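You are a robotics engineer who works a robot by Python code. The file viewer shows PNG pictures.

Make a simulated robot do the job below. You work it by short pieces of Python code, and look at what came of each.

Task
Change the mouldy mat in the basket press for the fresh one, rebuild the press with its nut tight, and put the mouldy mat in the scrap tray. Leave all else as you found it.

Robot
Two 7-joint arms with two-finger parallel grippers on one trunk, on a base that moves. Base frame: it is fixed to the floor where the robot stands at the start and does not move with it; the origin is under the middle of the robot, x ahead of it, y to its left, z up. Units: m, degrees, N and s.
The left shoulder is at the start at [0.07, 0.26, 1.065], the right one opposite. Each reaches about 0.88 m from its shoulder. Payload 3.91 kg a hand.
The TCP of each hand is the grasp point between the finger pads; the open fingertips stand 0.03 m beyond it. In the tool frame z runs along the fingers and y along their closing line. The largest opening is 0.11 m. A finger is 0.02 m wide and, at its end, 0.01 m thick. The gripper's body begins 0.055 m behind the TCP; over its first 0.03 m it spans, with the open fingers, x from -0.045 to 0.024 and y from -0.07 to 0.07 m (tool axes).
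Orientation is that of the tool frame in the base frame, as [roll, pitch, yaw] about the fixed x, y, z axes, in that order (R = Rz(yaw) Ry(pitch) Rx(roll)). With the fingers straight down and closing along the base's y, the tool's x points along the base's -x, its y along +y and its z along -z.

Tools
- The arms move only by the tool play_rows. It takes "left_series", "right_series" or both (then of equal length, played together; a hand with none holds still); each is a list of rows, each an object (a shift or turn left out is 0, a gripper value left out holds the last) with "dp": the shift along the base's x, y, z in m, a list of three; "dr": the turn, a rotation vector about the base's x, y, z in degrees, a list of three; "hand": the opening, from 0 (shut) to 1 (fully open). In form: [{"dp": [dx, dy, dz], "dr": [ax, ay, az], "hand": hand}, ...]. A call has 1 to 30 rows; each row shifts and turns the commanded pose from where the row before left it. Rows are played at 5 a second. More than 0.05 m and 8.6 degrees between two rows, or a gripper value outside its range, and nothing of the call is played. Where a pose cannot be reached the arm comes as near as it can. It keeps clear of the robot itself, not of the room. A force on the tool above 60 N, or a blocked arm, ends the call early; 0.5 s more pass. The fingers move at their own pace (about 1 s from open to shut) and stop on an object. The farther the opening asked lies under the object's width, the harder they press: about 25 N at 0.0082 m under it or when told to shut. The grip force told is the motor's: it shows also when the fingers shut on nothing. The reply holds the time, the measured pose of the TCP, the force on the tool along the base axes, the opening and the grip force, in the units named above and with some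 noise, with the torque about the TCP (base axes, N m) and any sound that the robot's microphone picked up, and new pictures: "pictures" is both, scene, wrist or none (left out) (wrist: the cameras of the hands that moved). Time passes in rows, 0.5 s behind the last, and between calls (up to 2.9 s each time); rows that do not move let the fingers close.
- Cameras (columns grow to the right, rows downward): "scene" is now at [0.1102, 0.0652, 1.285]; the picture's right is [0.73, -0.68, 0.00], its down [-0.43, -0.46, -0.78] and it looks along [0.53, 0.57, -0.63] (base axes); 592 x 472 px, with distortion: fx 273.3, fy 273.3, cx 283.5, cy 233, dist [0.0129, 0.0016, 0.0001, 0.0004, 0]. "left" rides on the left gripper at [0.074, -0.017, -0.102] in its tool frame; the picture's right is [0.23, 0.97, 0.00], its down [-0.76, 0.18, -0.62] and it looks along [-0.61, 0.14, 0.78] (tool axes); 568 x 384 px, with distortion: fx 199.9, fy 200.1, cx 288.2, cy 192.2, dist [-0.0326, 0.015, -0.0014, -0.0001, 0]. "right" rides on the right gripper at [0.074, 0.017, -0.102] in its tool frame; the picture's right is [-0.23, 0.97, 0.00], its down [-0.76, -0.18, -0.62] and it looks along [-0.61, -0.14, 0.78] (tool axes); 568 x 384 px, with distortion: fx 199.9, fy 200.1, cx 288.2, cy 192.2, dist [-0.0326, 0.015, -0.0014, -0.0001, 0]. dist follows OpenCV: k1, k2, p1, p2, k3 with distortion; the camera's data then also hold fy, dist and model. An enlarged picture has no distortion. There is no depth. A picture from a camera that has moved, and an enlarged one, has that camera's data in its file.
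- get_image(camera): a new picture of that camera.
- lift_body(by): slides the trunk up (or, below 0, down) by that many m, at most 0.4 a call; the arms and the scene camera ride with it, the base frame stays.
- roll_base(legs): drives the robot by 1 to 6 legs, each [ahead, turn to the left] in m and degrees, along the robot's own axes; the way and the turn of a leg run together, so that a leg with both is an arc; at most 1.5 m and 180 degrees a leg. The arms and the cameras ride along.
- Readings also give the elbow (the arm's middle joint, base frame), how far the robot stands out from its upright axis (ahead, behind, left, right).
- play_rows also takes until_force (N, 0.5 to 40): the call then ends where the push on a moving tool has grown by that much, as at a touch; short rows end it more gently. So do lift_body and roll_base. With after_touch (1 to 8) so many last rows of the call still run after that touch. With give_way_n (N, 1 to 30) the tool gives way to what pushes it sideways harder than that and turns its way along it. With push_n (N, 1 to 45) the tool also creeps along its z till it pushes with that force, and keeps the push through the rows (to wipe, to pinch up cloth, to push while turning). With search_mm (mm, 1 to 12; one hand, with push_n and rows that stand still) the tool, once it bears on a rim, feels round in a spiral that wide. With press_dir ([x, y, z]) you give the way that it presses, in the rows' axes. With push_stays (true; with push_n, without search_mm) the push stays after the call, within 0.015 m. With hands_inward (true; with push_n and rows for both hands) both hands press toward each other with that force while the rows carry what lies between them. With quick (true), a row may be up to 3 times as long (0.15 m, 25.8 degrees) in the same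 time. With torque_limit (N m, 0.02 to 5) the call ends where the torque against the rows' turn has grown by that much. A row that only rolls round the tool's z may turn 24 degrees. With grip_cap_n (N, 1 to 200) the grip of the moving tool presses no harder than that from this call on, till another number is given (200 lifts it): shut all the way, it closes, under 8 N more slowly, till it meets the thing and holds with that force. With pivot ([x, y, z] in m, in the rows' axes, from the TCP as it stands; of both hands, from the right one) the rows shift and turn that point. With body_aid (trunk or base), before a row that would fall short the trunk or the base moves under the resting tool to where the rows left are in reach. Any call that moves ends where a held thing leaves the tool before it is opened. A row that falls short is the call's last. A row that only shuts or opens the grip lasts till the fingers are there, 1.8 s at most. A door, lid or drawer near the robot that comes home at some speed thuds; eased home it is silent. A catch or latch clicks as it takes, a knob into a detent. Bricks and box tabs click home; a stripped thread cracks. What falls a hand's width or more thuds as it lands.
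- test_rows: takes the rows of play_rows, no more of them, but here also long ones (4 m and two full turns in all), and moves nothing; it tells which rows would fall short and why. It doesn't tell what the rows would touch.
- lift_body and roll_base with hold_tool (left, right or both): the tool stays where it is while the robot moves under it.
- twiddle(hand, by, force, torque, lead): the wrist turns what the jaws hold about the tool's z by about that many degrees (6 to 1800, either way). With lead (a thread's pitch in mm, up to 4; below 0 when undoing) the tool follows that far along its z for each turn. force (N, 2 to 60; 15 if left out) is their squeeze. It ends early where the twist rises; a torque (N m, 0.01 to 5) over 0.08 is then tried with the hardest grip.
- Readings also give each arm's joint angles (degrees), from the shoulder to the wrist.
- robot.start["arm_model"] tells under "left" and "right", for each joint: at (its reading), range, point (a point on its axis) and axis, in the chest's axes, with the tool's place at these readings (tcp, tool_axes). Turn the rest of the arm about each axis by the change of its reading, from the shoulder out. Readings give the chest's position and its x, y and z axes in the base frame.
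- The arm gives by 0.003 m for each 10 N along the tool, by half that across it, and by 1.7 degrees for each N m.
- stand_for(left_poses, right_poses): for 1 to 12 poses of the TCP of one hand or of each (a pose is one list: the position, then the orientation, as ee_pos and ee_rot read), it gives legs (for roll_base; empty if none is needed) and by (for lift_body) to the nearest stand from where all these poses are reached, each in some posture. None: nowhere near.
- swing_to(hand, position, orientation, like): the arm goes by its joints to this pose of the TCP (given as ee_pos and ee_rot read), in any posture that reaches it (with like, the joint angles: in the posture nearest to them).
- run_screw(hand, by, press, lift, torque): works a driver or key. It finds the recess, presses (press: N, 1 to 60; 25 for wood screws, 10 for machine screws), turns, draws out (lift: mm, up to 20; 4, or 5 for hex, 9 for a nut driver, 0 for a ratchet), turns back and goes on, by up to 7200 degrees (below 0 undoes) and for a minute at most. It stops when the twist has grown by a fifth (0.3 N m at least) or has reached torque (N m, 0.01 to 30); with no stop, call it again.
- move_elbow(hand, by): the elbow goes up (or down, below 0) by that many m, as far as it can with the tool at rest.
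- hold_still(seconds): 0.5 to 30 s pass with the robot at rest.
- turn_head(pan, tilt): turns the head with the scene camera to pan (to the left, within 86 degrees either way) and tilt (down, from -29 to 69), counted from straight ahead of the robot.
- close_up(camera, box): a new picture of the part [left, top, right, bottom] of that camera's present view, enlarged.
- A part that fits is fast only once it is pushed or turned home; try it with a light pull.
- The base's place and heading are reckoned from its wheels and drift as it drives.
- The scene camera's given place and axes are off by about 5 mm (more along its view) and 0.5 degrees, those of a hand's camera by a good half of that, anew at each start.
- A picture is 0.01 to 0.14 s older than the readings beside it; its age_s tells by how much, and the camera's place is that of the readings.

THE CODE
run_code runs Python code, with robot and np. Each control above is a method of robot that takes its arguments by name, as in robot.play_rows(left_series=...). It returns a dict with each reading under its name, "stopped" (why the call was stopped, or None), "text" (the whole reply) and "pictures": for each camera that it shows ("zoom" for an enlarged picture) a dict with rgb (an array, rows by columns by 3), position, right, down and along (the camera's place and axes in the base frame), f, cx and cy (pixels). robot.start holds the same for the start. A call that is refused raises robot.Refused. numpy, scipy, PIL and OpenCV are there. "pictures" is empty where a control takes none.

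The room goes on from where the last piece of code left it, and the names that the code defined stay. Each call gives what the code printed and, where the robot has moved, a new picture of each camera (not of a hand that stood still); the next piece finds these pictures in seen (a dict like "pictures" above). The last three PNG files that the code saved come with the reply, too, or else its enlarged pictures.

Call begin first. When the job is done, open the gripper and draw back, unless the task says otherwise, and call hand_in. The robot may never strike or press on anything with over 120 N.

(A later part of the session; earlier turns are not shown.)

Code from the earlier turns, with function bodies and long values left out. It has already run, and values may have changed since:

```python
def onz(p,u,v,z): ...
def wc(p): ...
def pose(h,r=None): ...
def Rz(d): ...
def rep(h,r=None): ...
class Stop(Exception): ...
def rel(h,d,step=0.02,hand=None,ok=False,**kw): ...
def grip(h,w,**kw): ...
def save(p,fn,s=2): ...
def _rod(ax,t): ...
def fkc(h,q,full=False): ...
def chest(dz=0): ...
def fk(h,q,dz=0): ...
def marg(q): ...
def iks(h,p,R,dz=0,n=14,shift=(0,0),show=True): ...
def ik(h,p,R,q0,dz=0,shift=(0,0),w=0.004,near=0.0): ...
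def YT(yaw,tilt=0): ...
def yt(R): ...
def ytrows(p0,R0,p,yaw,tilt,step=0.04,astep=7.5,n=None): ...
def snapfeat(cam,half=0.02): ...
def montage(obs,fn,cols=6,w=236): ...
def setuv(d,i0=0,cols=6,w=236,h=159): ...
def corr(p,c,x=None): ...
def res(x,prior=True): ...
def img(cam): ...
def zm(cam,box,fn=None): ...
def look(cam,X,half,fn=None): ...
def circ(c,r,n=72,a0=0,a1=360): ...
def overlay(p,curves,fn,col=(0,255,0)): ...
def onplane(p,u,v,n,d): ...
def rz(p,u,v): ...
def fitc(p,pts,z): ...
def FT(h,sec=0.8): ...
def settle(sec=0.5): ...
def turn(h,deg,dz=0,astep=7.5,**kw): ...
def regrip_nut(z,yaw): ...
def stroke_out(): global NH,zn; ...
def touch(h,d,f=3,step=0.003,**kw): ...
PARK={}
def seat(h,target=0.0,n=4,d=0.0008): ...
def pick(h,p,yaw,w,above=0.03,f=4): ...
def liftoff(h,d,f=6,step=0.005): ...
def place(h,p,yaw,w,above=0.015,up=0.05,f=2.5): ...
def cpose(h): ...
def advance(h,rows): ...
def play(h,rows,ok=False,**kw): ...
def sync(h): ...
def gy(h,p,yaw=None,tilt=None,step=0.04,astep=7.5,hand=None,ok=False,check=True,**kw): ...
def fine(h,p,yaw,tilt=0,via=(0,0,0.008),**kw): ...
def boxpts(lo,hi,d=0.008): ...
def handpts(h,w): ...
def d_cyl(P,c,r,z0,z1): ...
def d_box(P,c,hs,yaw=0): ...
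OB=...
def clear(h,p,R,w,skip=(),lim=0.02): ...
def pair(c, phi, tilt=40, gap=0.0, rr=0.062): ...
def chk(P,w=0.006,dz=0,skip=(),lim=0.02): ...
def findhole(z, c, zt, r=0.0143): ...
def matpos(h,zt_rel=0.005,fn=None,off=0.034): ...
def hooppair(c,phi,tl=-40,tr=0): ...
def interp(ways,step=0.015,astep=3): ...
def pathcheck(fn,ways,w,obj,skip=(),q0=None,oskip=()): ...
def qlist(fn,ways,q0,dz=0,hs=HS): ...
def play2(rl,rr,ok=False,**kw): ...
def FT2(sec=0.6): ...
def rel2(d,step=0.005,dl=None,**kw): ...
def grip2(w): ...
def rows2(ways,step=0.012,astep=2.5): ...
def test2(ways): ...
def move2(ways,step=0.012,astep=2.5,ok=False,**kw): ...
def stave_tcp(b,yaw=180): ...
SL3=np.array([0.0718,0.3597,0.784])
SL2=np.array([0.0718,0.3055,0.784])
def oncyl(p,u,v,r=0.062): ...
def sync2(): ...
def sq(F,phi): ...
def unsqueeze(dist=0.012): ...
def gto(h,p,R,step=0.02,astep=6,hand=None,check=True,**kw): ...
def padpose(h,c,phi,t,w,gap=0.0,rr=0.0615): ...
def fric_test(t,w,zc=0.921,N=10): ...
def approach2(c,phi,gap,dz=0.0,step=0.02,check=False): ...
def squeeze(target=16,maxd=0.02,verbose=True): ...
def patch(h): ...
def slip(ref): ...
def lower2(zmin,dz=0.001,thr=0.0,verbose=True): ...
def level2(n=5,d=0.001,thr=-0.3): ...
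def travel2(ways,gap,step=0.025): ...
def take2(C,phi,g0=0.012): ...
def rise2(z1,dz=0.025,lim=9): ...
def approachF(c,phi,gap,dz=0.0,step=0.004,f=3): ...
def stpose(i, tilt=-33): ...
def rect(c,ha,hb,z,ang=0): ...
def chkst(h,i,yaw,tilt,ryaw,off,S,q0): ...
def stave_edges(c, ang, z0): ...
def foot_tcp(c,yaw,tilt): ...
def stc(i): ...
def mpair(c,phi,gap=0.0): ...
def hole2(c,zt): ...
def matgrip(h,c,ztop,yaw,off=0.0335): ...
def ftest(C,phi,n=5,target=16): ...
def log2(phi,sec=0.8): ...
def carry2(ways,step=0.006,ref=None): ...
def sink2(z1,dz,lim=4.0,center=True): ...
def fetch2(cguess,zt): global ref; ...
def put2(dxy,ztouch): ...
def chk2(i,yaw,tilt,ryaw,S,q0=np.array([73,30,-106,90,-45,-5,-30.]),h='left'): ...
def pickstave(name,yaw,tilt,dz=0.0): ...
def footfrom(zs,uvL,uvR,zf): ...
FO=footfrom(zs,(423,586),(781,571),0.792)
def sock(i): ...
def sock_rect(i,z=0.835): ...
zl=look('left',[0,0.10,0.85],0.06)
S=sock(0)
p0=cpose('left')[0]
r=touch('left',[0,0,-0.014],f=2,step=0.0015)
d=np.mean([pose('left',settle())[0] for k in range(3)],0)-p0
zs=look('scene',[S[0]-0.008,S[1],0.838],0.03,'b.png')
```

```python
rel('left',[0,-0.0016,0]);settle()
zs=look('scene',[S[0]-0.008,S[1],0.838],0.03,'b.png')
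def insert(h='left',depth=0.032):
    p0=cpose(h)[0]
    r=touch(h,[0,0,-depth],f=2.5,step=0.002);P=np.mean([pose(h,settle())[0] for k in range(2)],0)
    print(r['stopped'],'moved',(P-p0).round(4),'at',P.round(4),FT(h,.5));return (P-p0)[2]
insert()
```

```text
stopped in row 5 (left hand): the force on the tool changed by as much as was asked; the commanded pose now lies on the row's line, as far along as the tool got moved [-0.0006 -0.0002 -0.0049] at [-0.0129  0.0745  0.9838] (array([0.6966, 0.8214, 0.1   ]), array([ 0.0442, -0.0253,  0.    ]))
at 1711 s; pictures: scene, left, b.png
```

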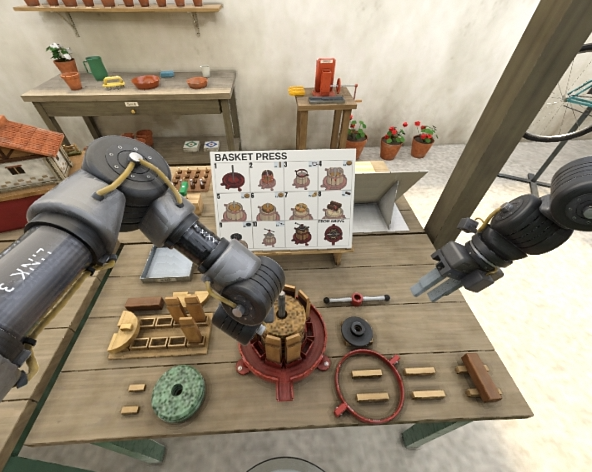

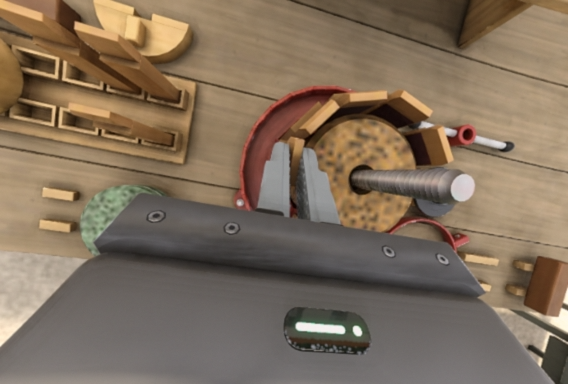

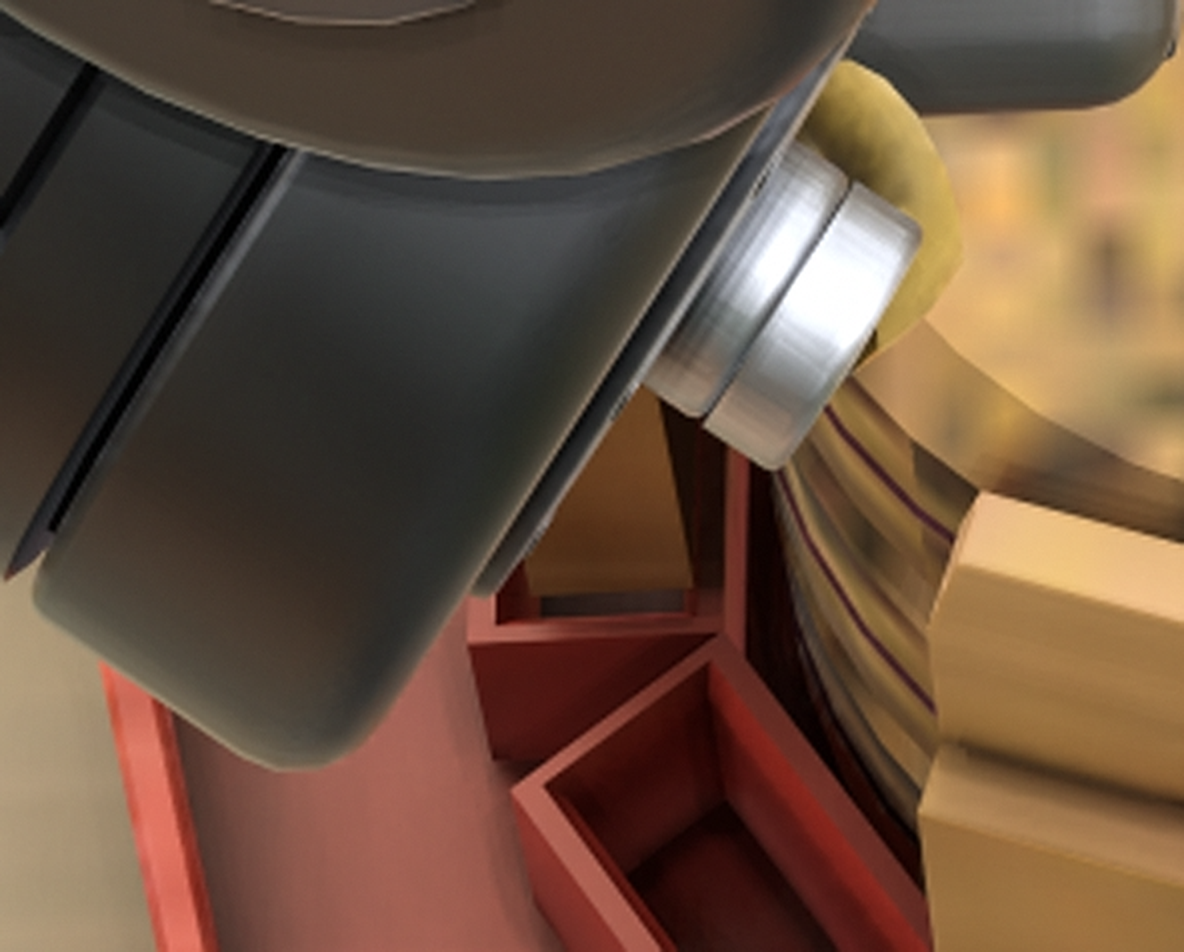

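```python
zs=look('scene',[S[0]-0.008,S[1],0.838],0.03,'b.png');rep('left')
zr=look('right',[S[0],S[1],0.93],0.06,'a.png')
```

```text
left p [-0.0128  0.0745  0.9838] z [ 0.545  0.002 -0.839] y [ 0.003 -1.    -0.   ] F [0.7 0.8 0.1] T [ 0.04 -0.03  0.  ] open 0.008 grip 25.2 q [91.9, -2.1, -127.8, 115.8, -72.9, -42.5, 34.7]
at 1711 s; pictures: b.png, a.png
```

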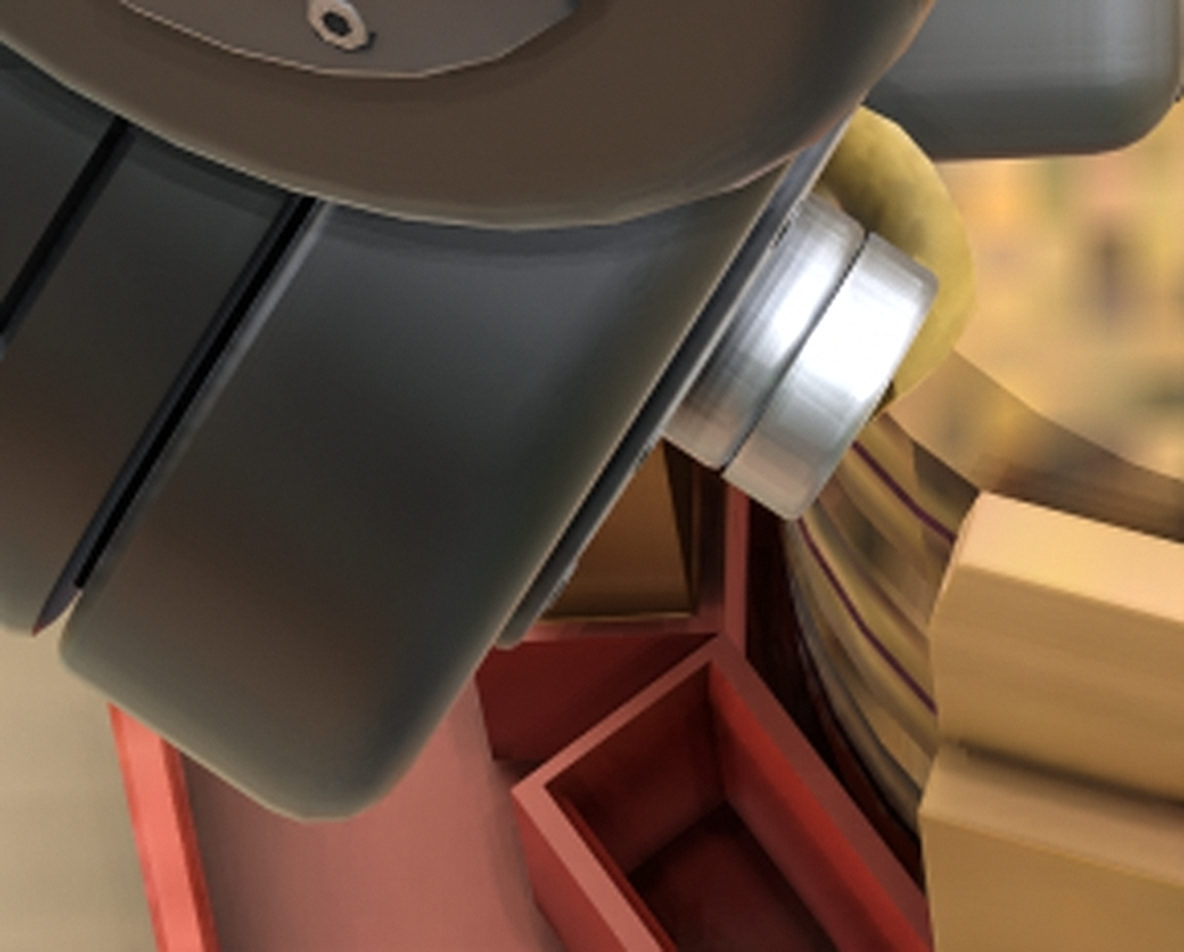

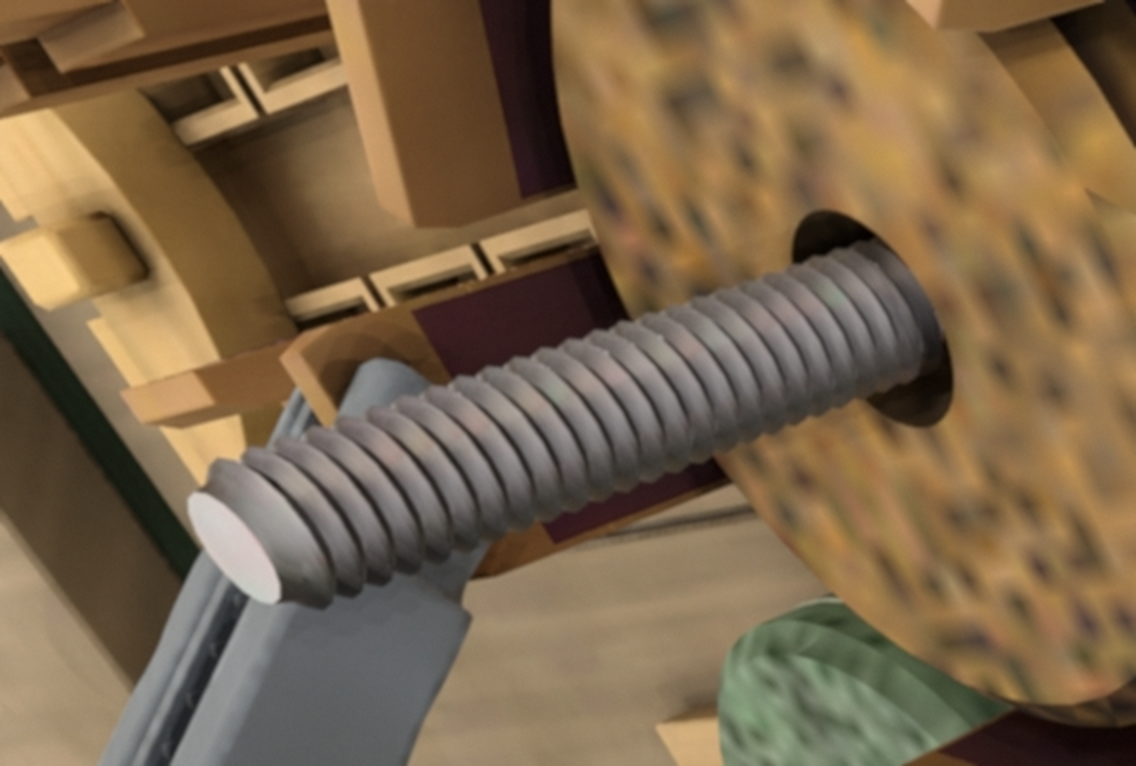

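```python
rel('left',[0,0,0.003]);rel('left',[0.001,0.001,0]);rel('left',[0,0,-0.0015]);settle();rep('left')
zs=look('scene',[S[0]-0.008,S[1],0.838],0.03,'b.png')
d=insert()
zs=look('scene',[S[0]-0.008,S[1],0.838],0.03,'a.png')
```

```text
left p [-0.0113  0.0764  0.9857] z [ 0.543  0.002 -0.84 ] y [ 0.006 -1.     0.001] F [-0.2  0.5 -1.2] T [-0.   -0.01 -0.01] open 0.008 grip 24.9 q [92.1, -1.7, -127.6, 116.0, -72.8, -42.4, 34.4]
stopped in row 14 (left hand): the force on the tool changed by as much as was asked; the commanded pose now lies on the row's line, as far along as the tool got moved [-0.0003 -0.0012 -0.0235] at [-0.0115  0.0752  0.9622] (array([1.2022, 0.4414, 1.1   ]), array([ 0.0378, -0.1708,  0.    ]))
at 1717 s; pictures: scene, left, b.png, a.png
```

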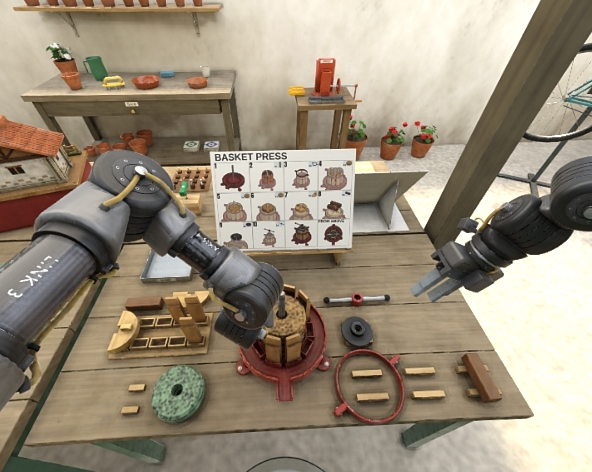

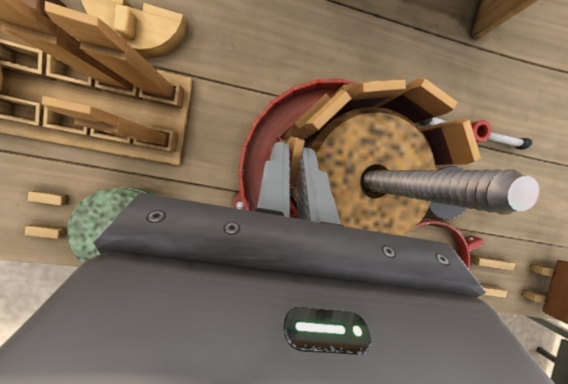

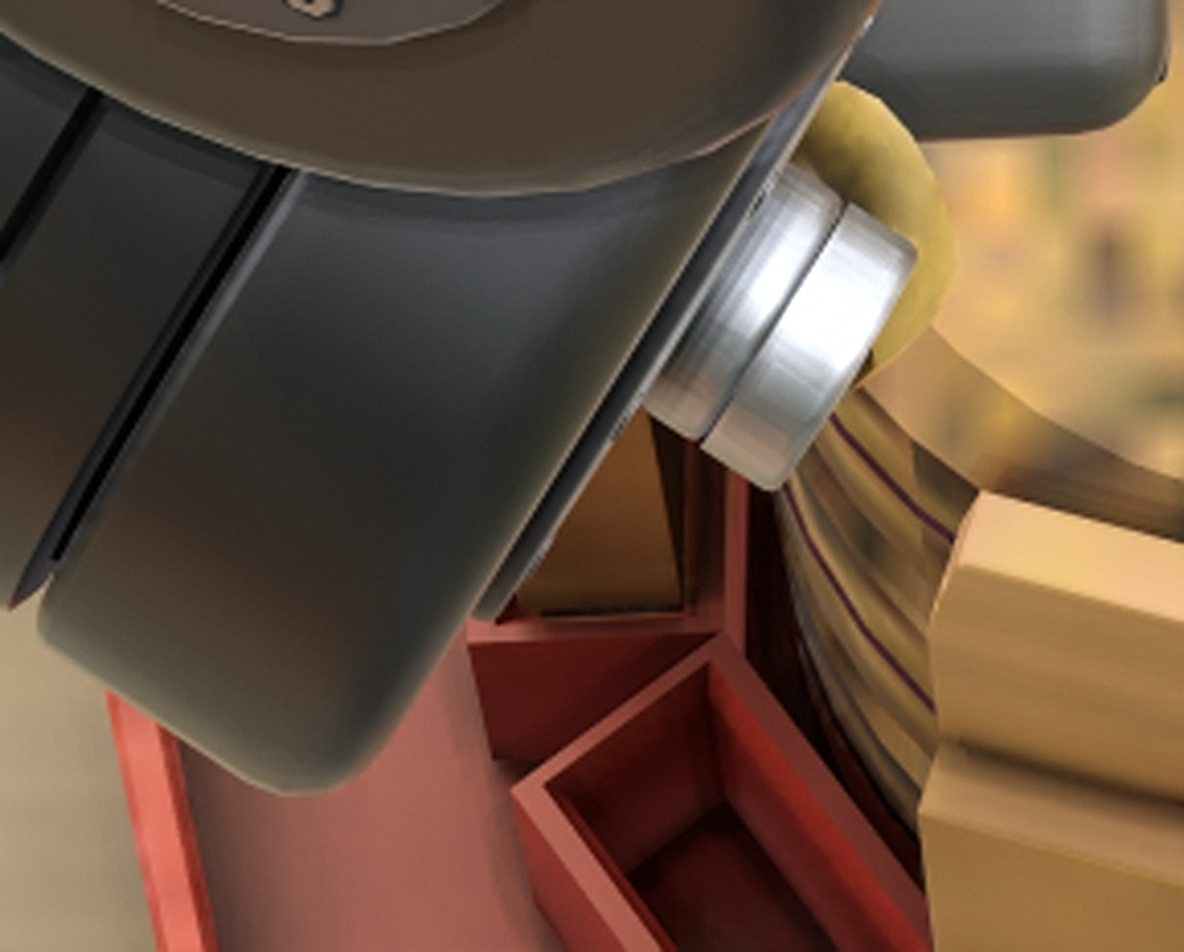

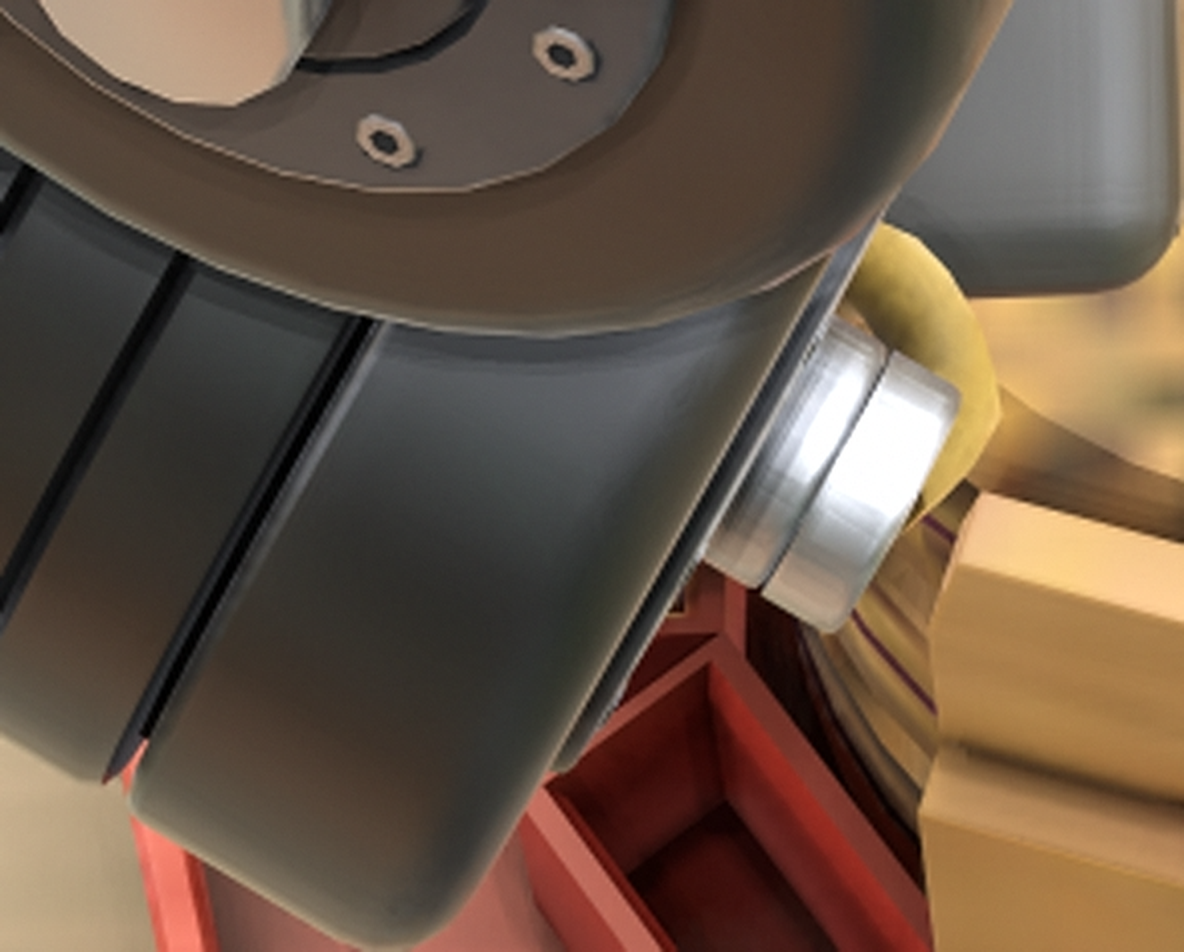

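```python
def restave(i):
    c=sock(i);OB['st%d'%i]=(lambda c,i:(lambda P:d_box(P,np.array([c[0],c[1],0.88]),np.array([0.0075,0.018,0.07]),90+36*i)))(c,i)
grip('left',0.02);rel('left',[0,0,0.04],step=0.01);restave(0)
gy('left',[-0.01,0.18,1.07],160,-33,step=0.03)
gy('left',[0.05,0.30,1.05],100,-33,step=0.03)
zs=look('scene',[0,0.04,0.89],0.10);overlay(zs,stave_edges(sock(0),90,0.81),'a.png')
z0=pickstave('st5',90,-33,dz=0.0005)
zs=look('scene',[SL2[0],SL2[1],0.79],0.035);overlay(zs,[rect(SL2,0.0075,0.018,0.792),rect(SL2,0.01,0.0205,0.784)],'b.png')
```

```text
[0.1 0.2 0.7] [-0.03  0.01  0.  ]
left p [0.0721 0.319  0.919 ] z [ 0.005 -0.542 -0.841] y [-1.     0.002 -0.007] F [0.1 0.2 0.7] T [-0.03  0.01  0.  ] open 0.008 grip 25.4 q [82.3, 45.9, -125.0, 77.5, -27.4, 28.2, -137.3]
lifted [ 0.2  0.  -0.5] [-0.02 -0.   -0.02] 0.008
at 1735 s; pictures: scene, left, a.png, b.png
```

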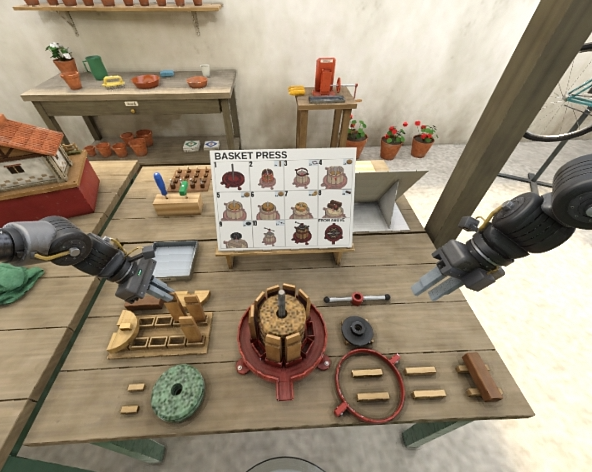

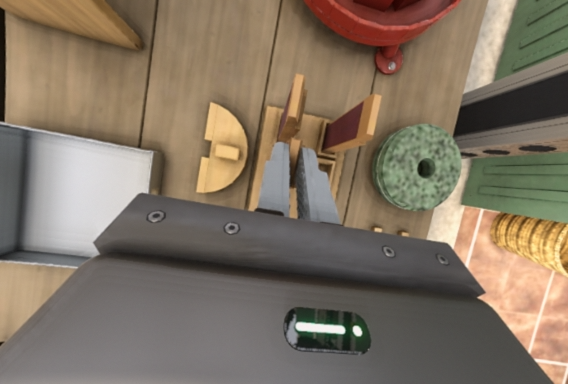

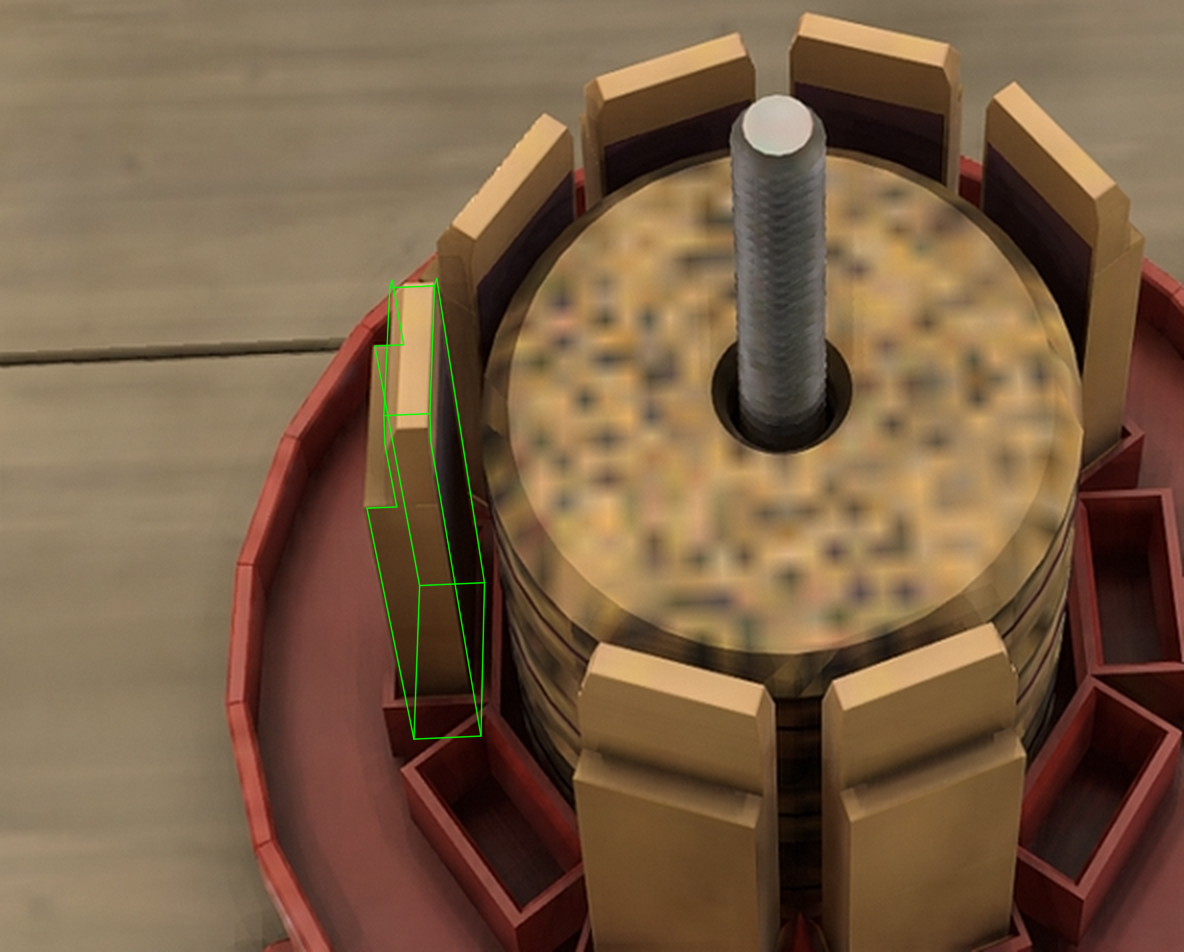

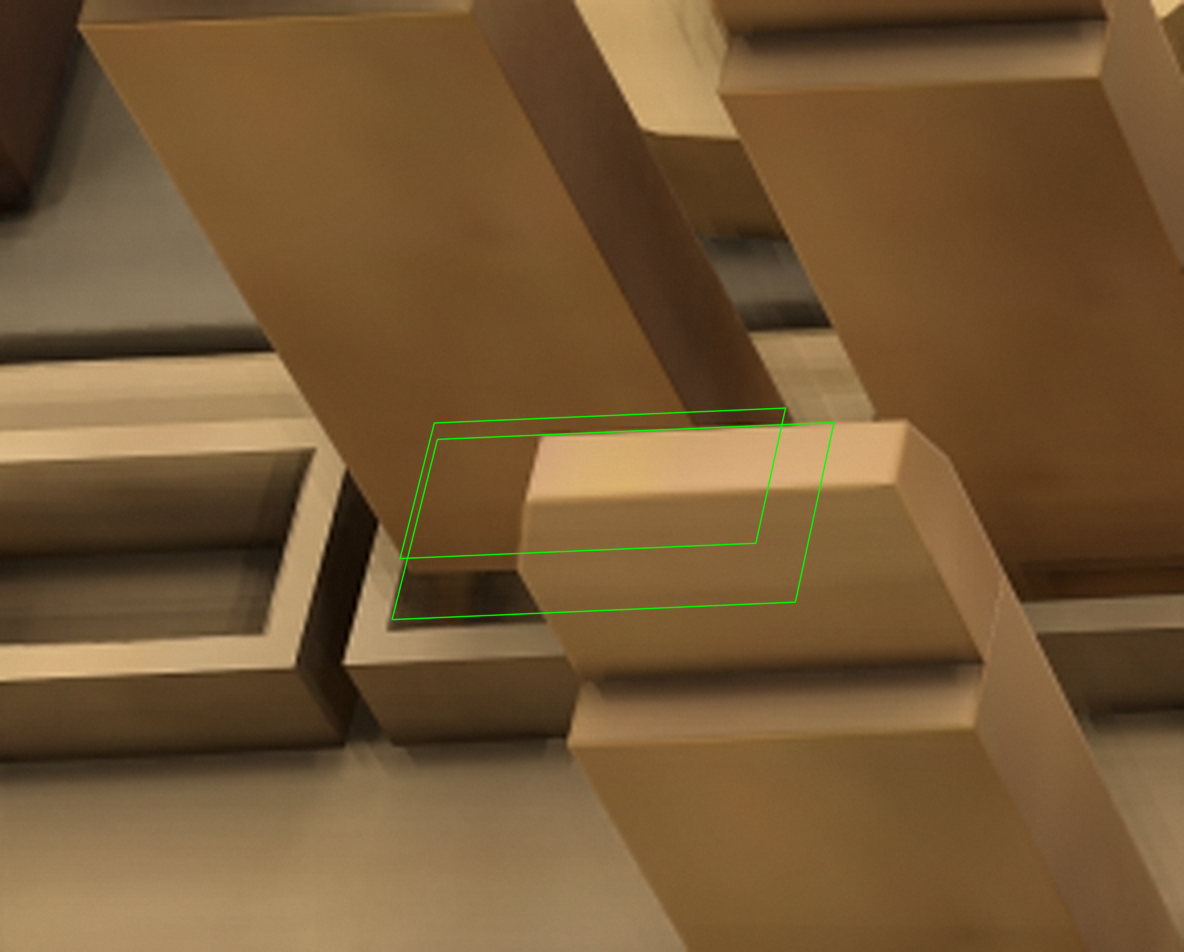

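```python
A=onz(zs,411,574,0.792);p,R=cpose('left');FO=R.T@(A+[0.0075,-0.018,0]-p);print(FO,YT(90,-33)@FO)
del OB['rs5']
PV=padpose('right',[0.02,-0.20,0.885],0,35,0.032,0);print(PV[0],clear('right',*PV,0.032))
rel('left',[0,0,0.185],step=0.02)
gy('left',foot_tcp([0.06,0.18,0.98],135,-33),135,-33,step=0.02)
gy('left',foot_tcp([0.055,0.05,0.98],175,-33),175,-33,step=0.02)
gy('left',foot_tcp([0.055,-0.05,0.98],180,-33),180,-33,step=0.02)
gy('left',foot_tcp([0.0,-0.092,0.975],180,-33),180,-33,step=0.02)
gy('left',foot_tcp([0.0,-0.088,0.87],180,-33),180,-33,step=0.015)
gto('right',PV[0]+[0,-0.03,0.10],PV[1],step=0.03);gto('right',*PV,step=0.02)
S=sock(5)
fine('left',foot_tcp([S[0],S[1],0.842],180,-33),180,-33);settle()
def seefoot(i,zf,cams=('scene','right')):
    S=sock(i);out={}
    for cam,fn in zip(cams,('b.png','a.png')):
        z=look(cam,[S[0],S[1],0.838],0.028);overlay(z,[rect(S,0.0075,0.018,zf,90+36*i),sock_rect(i)],fn);out[cam]=z
    return out
Z=seefoot(5,0.842)
```

```text
[-0.0694  0.0033  0.1327] [-0.0033 -0.0141 -0.1491]
[ 0.02   -0.2656  0.9188] []
at 1754 s; pictures: scene, right, left, b.png, a.png
```

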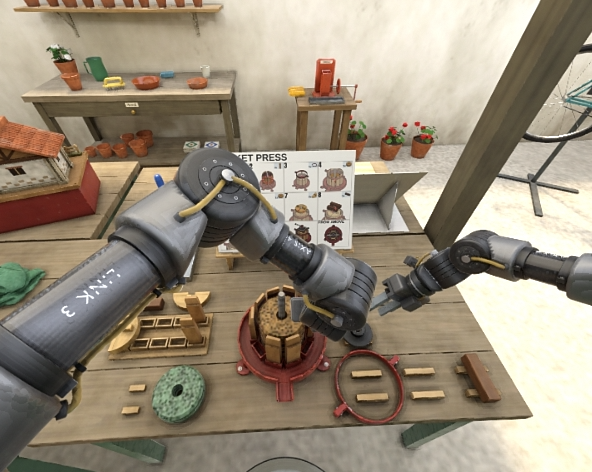

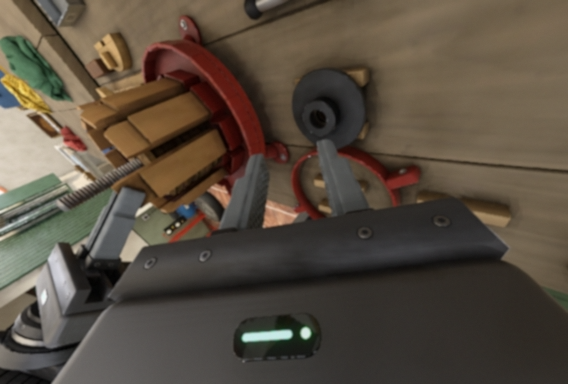

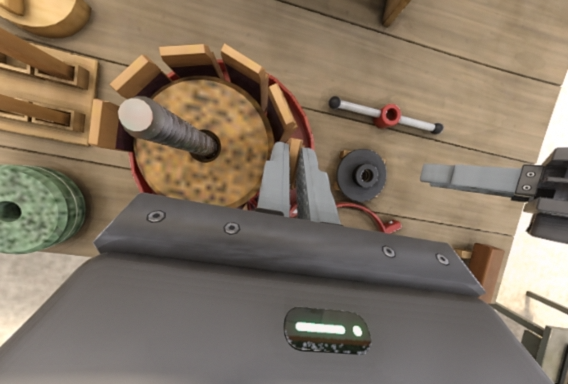

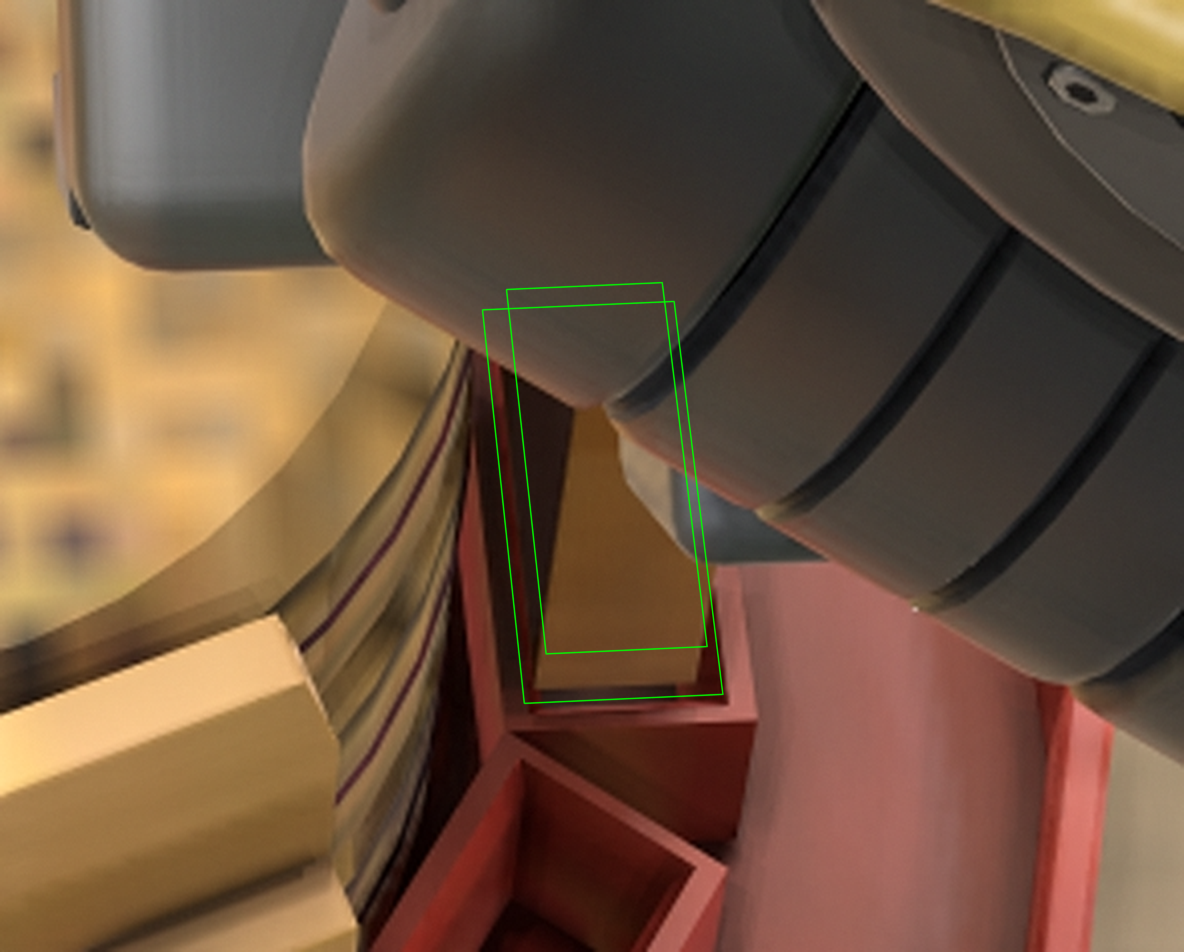

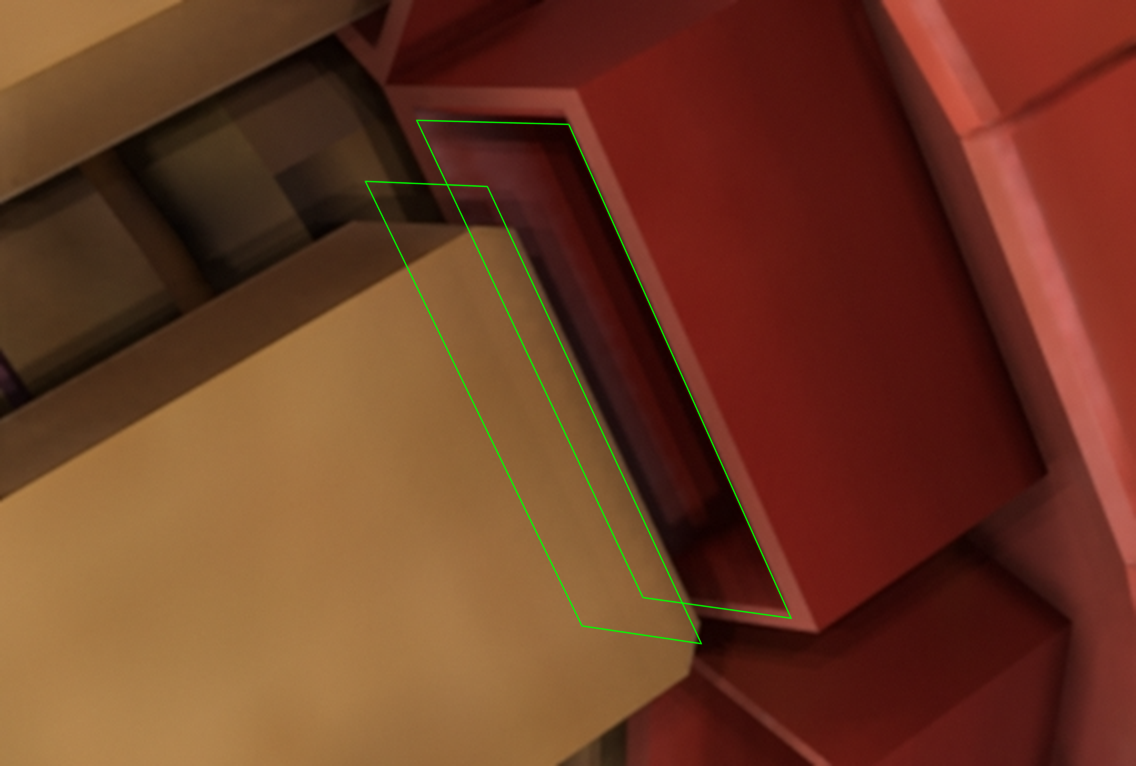

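```python
rel('left',[0.001,-0.0007,-0.003]);settle()
Z=seefoot(5,0.838)
d=insert()
```

```text
stopped in row 6 (left hand): the force on the tool changed by as much as was asked; the commanded pose now lies on the row's line, as far along as the tool got moved [ 0.0018  0.0017 -0.0059] at [-0.011  -0.0727  0.9822] (array([0.7276, 0.2838, 0.3   ]), array([ 0.0156, -0.2056,  0.03  ]))
at 1759 s; pictures: scene, left, b.png, a.png
```

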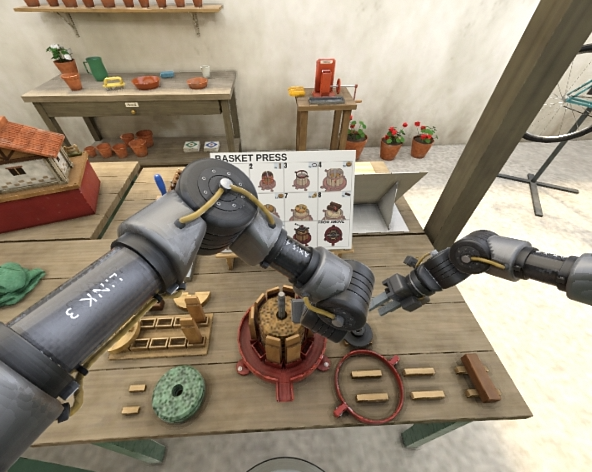

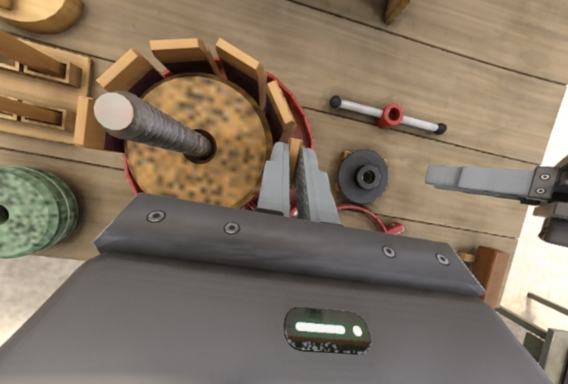

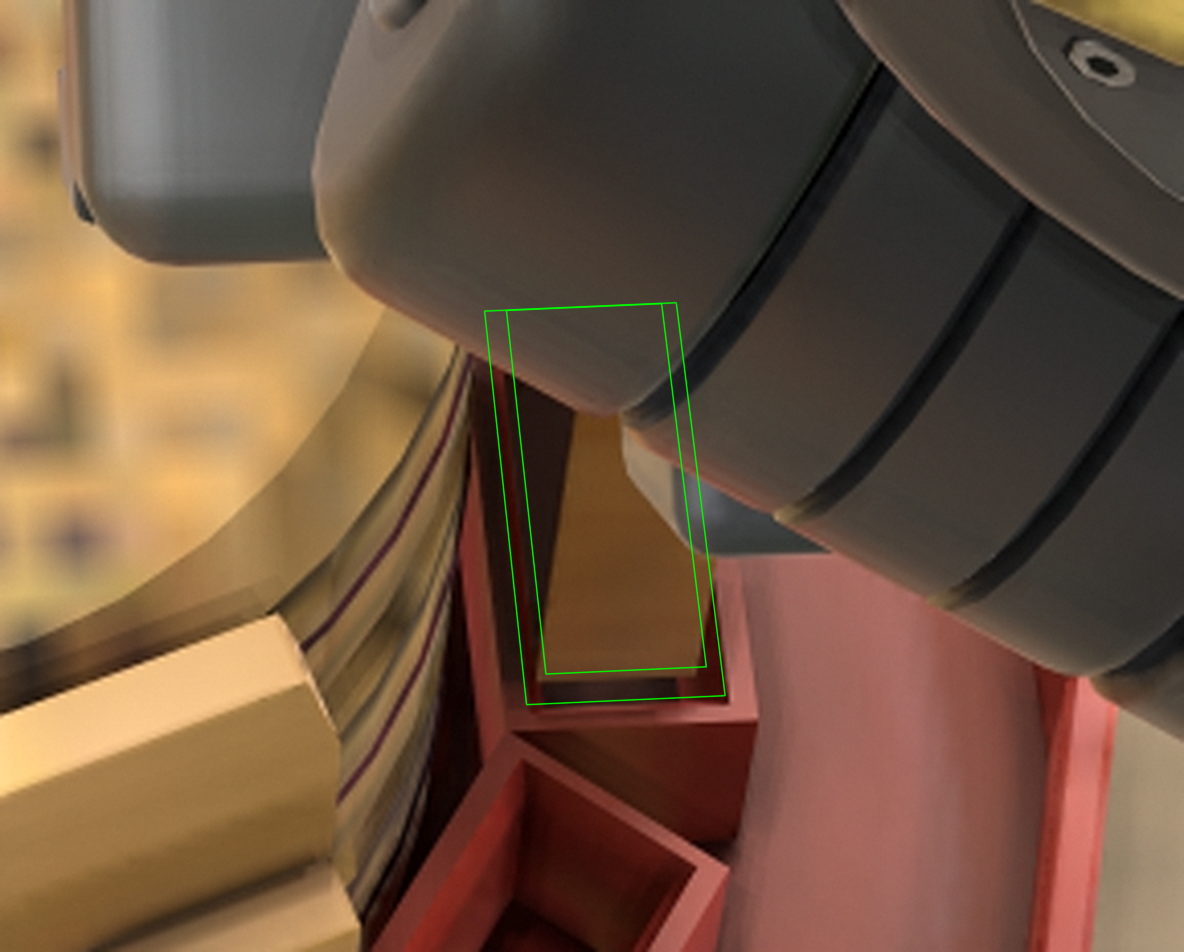

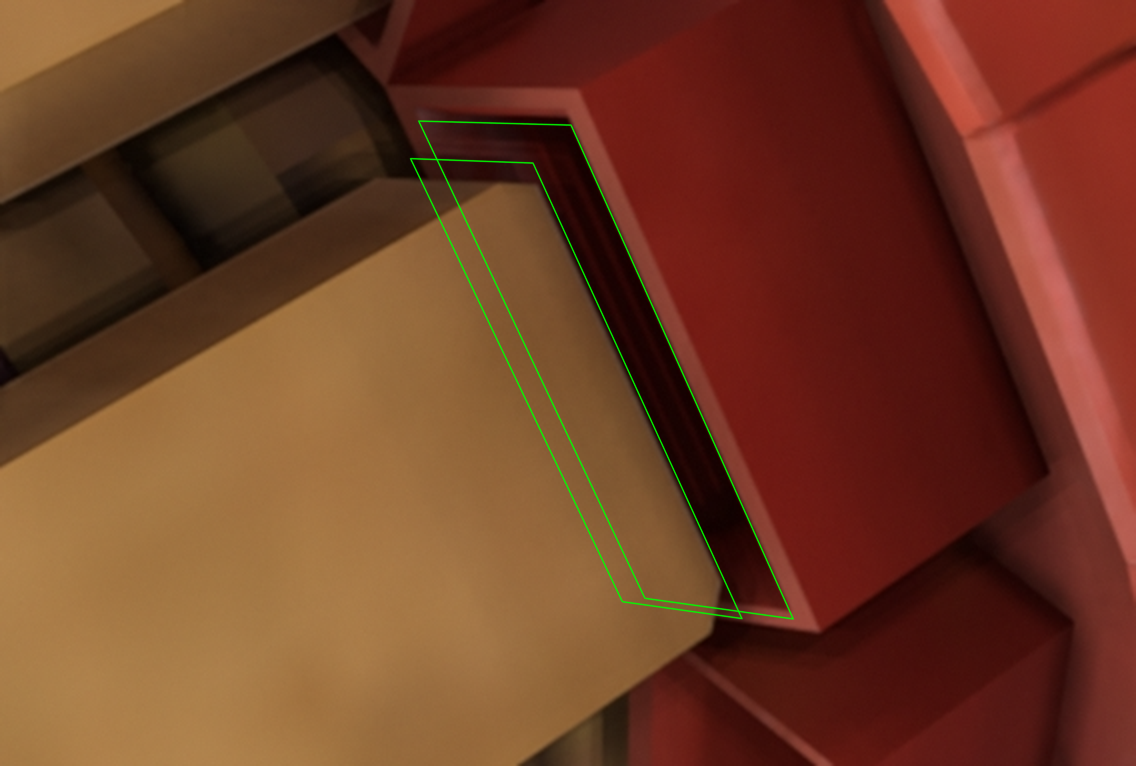

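```python
Z=seefoot(5,0.835)
```

```text
at 1759 s; pictures: b.png, a.png
```

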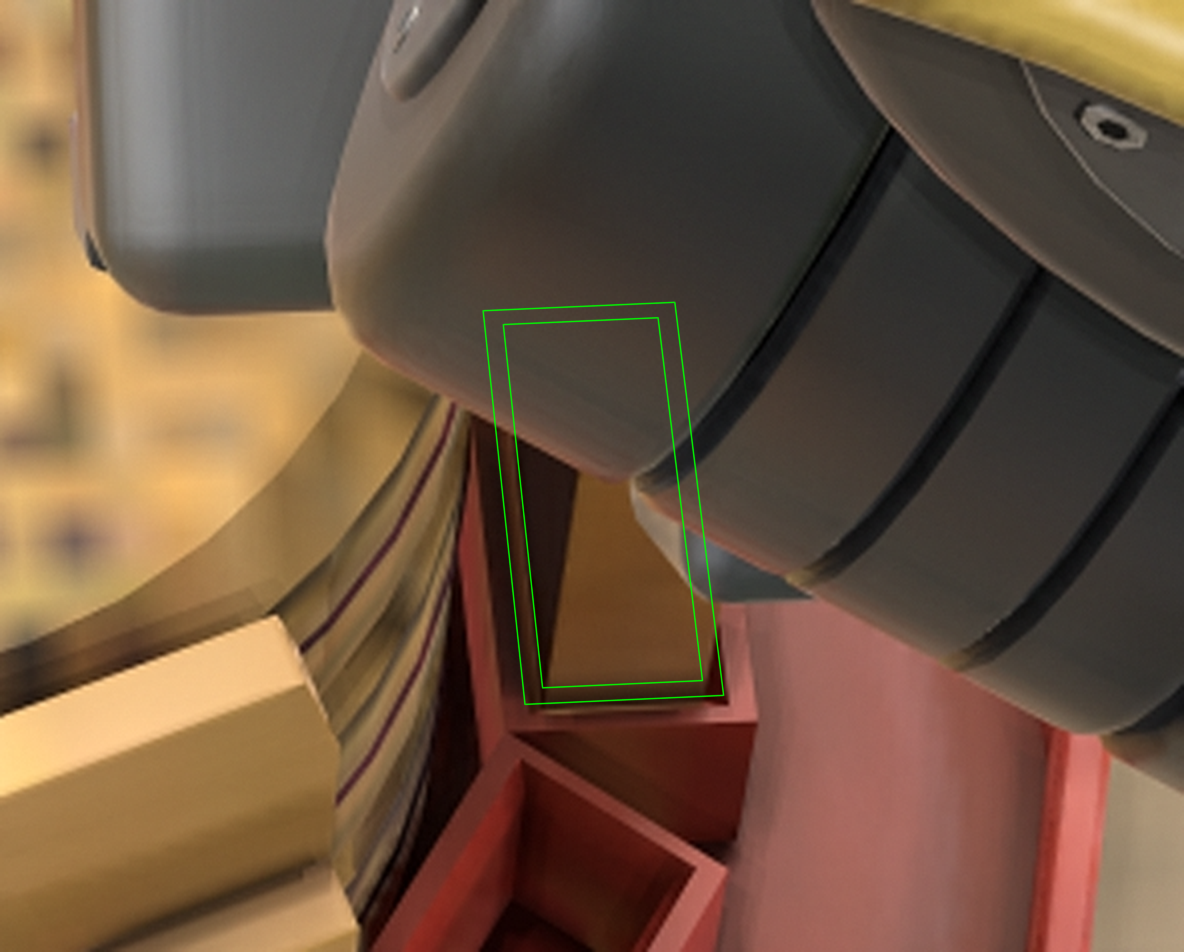

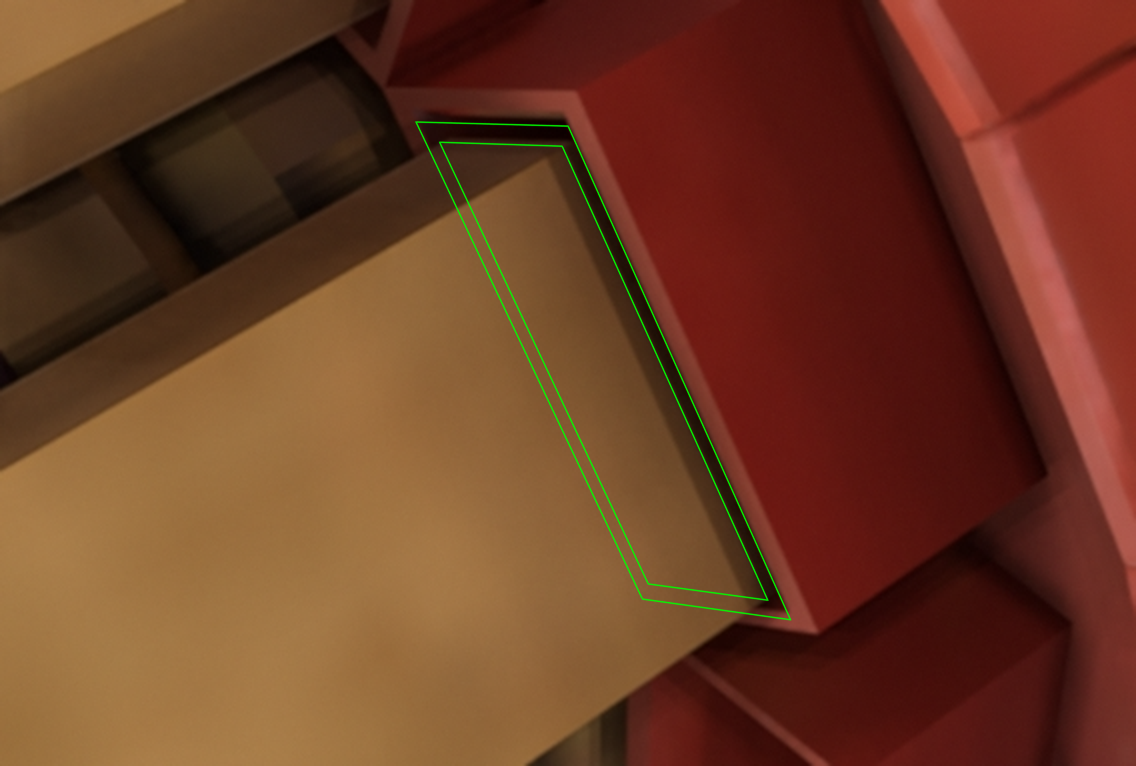

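```python
rel('left',[0.0012,0,0]);print(FT('left',.5))
d=insert(depth=0.026)
Z=seefoot(5,0.835)
```

```text
(array([ 0.5063,  0.2524, -0.7   ]), array([ 0.0442, -0.0253, -0.01  ]))
stopped in row 12 (left hand): the force on the tool changed by as much as was asked; the commanded pose now lies on the row's line, as far along as the tool got moved [ 0.0008 -0.0002 -0.0199] at [-0.0108 -0.0744  0.9628] (array([ 1.8959, -1.2671,  1.2   ]), array([-0.0697, -0.1454,  0.    ]))
at 1764 s; pictures: scene, left, b.png, a.png
```

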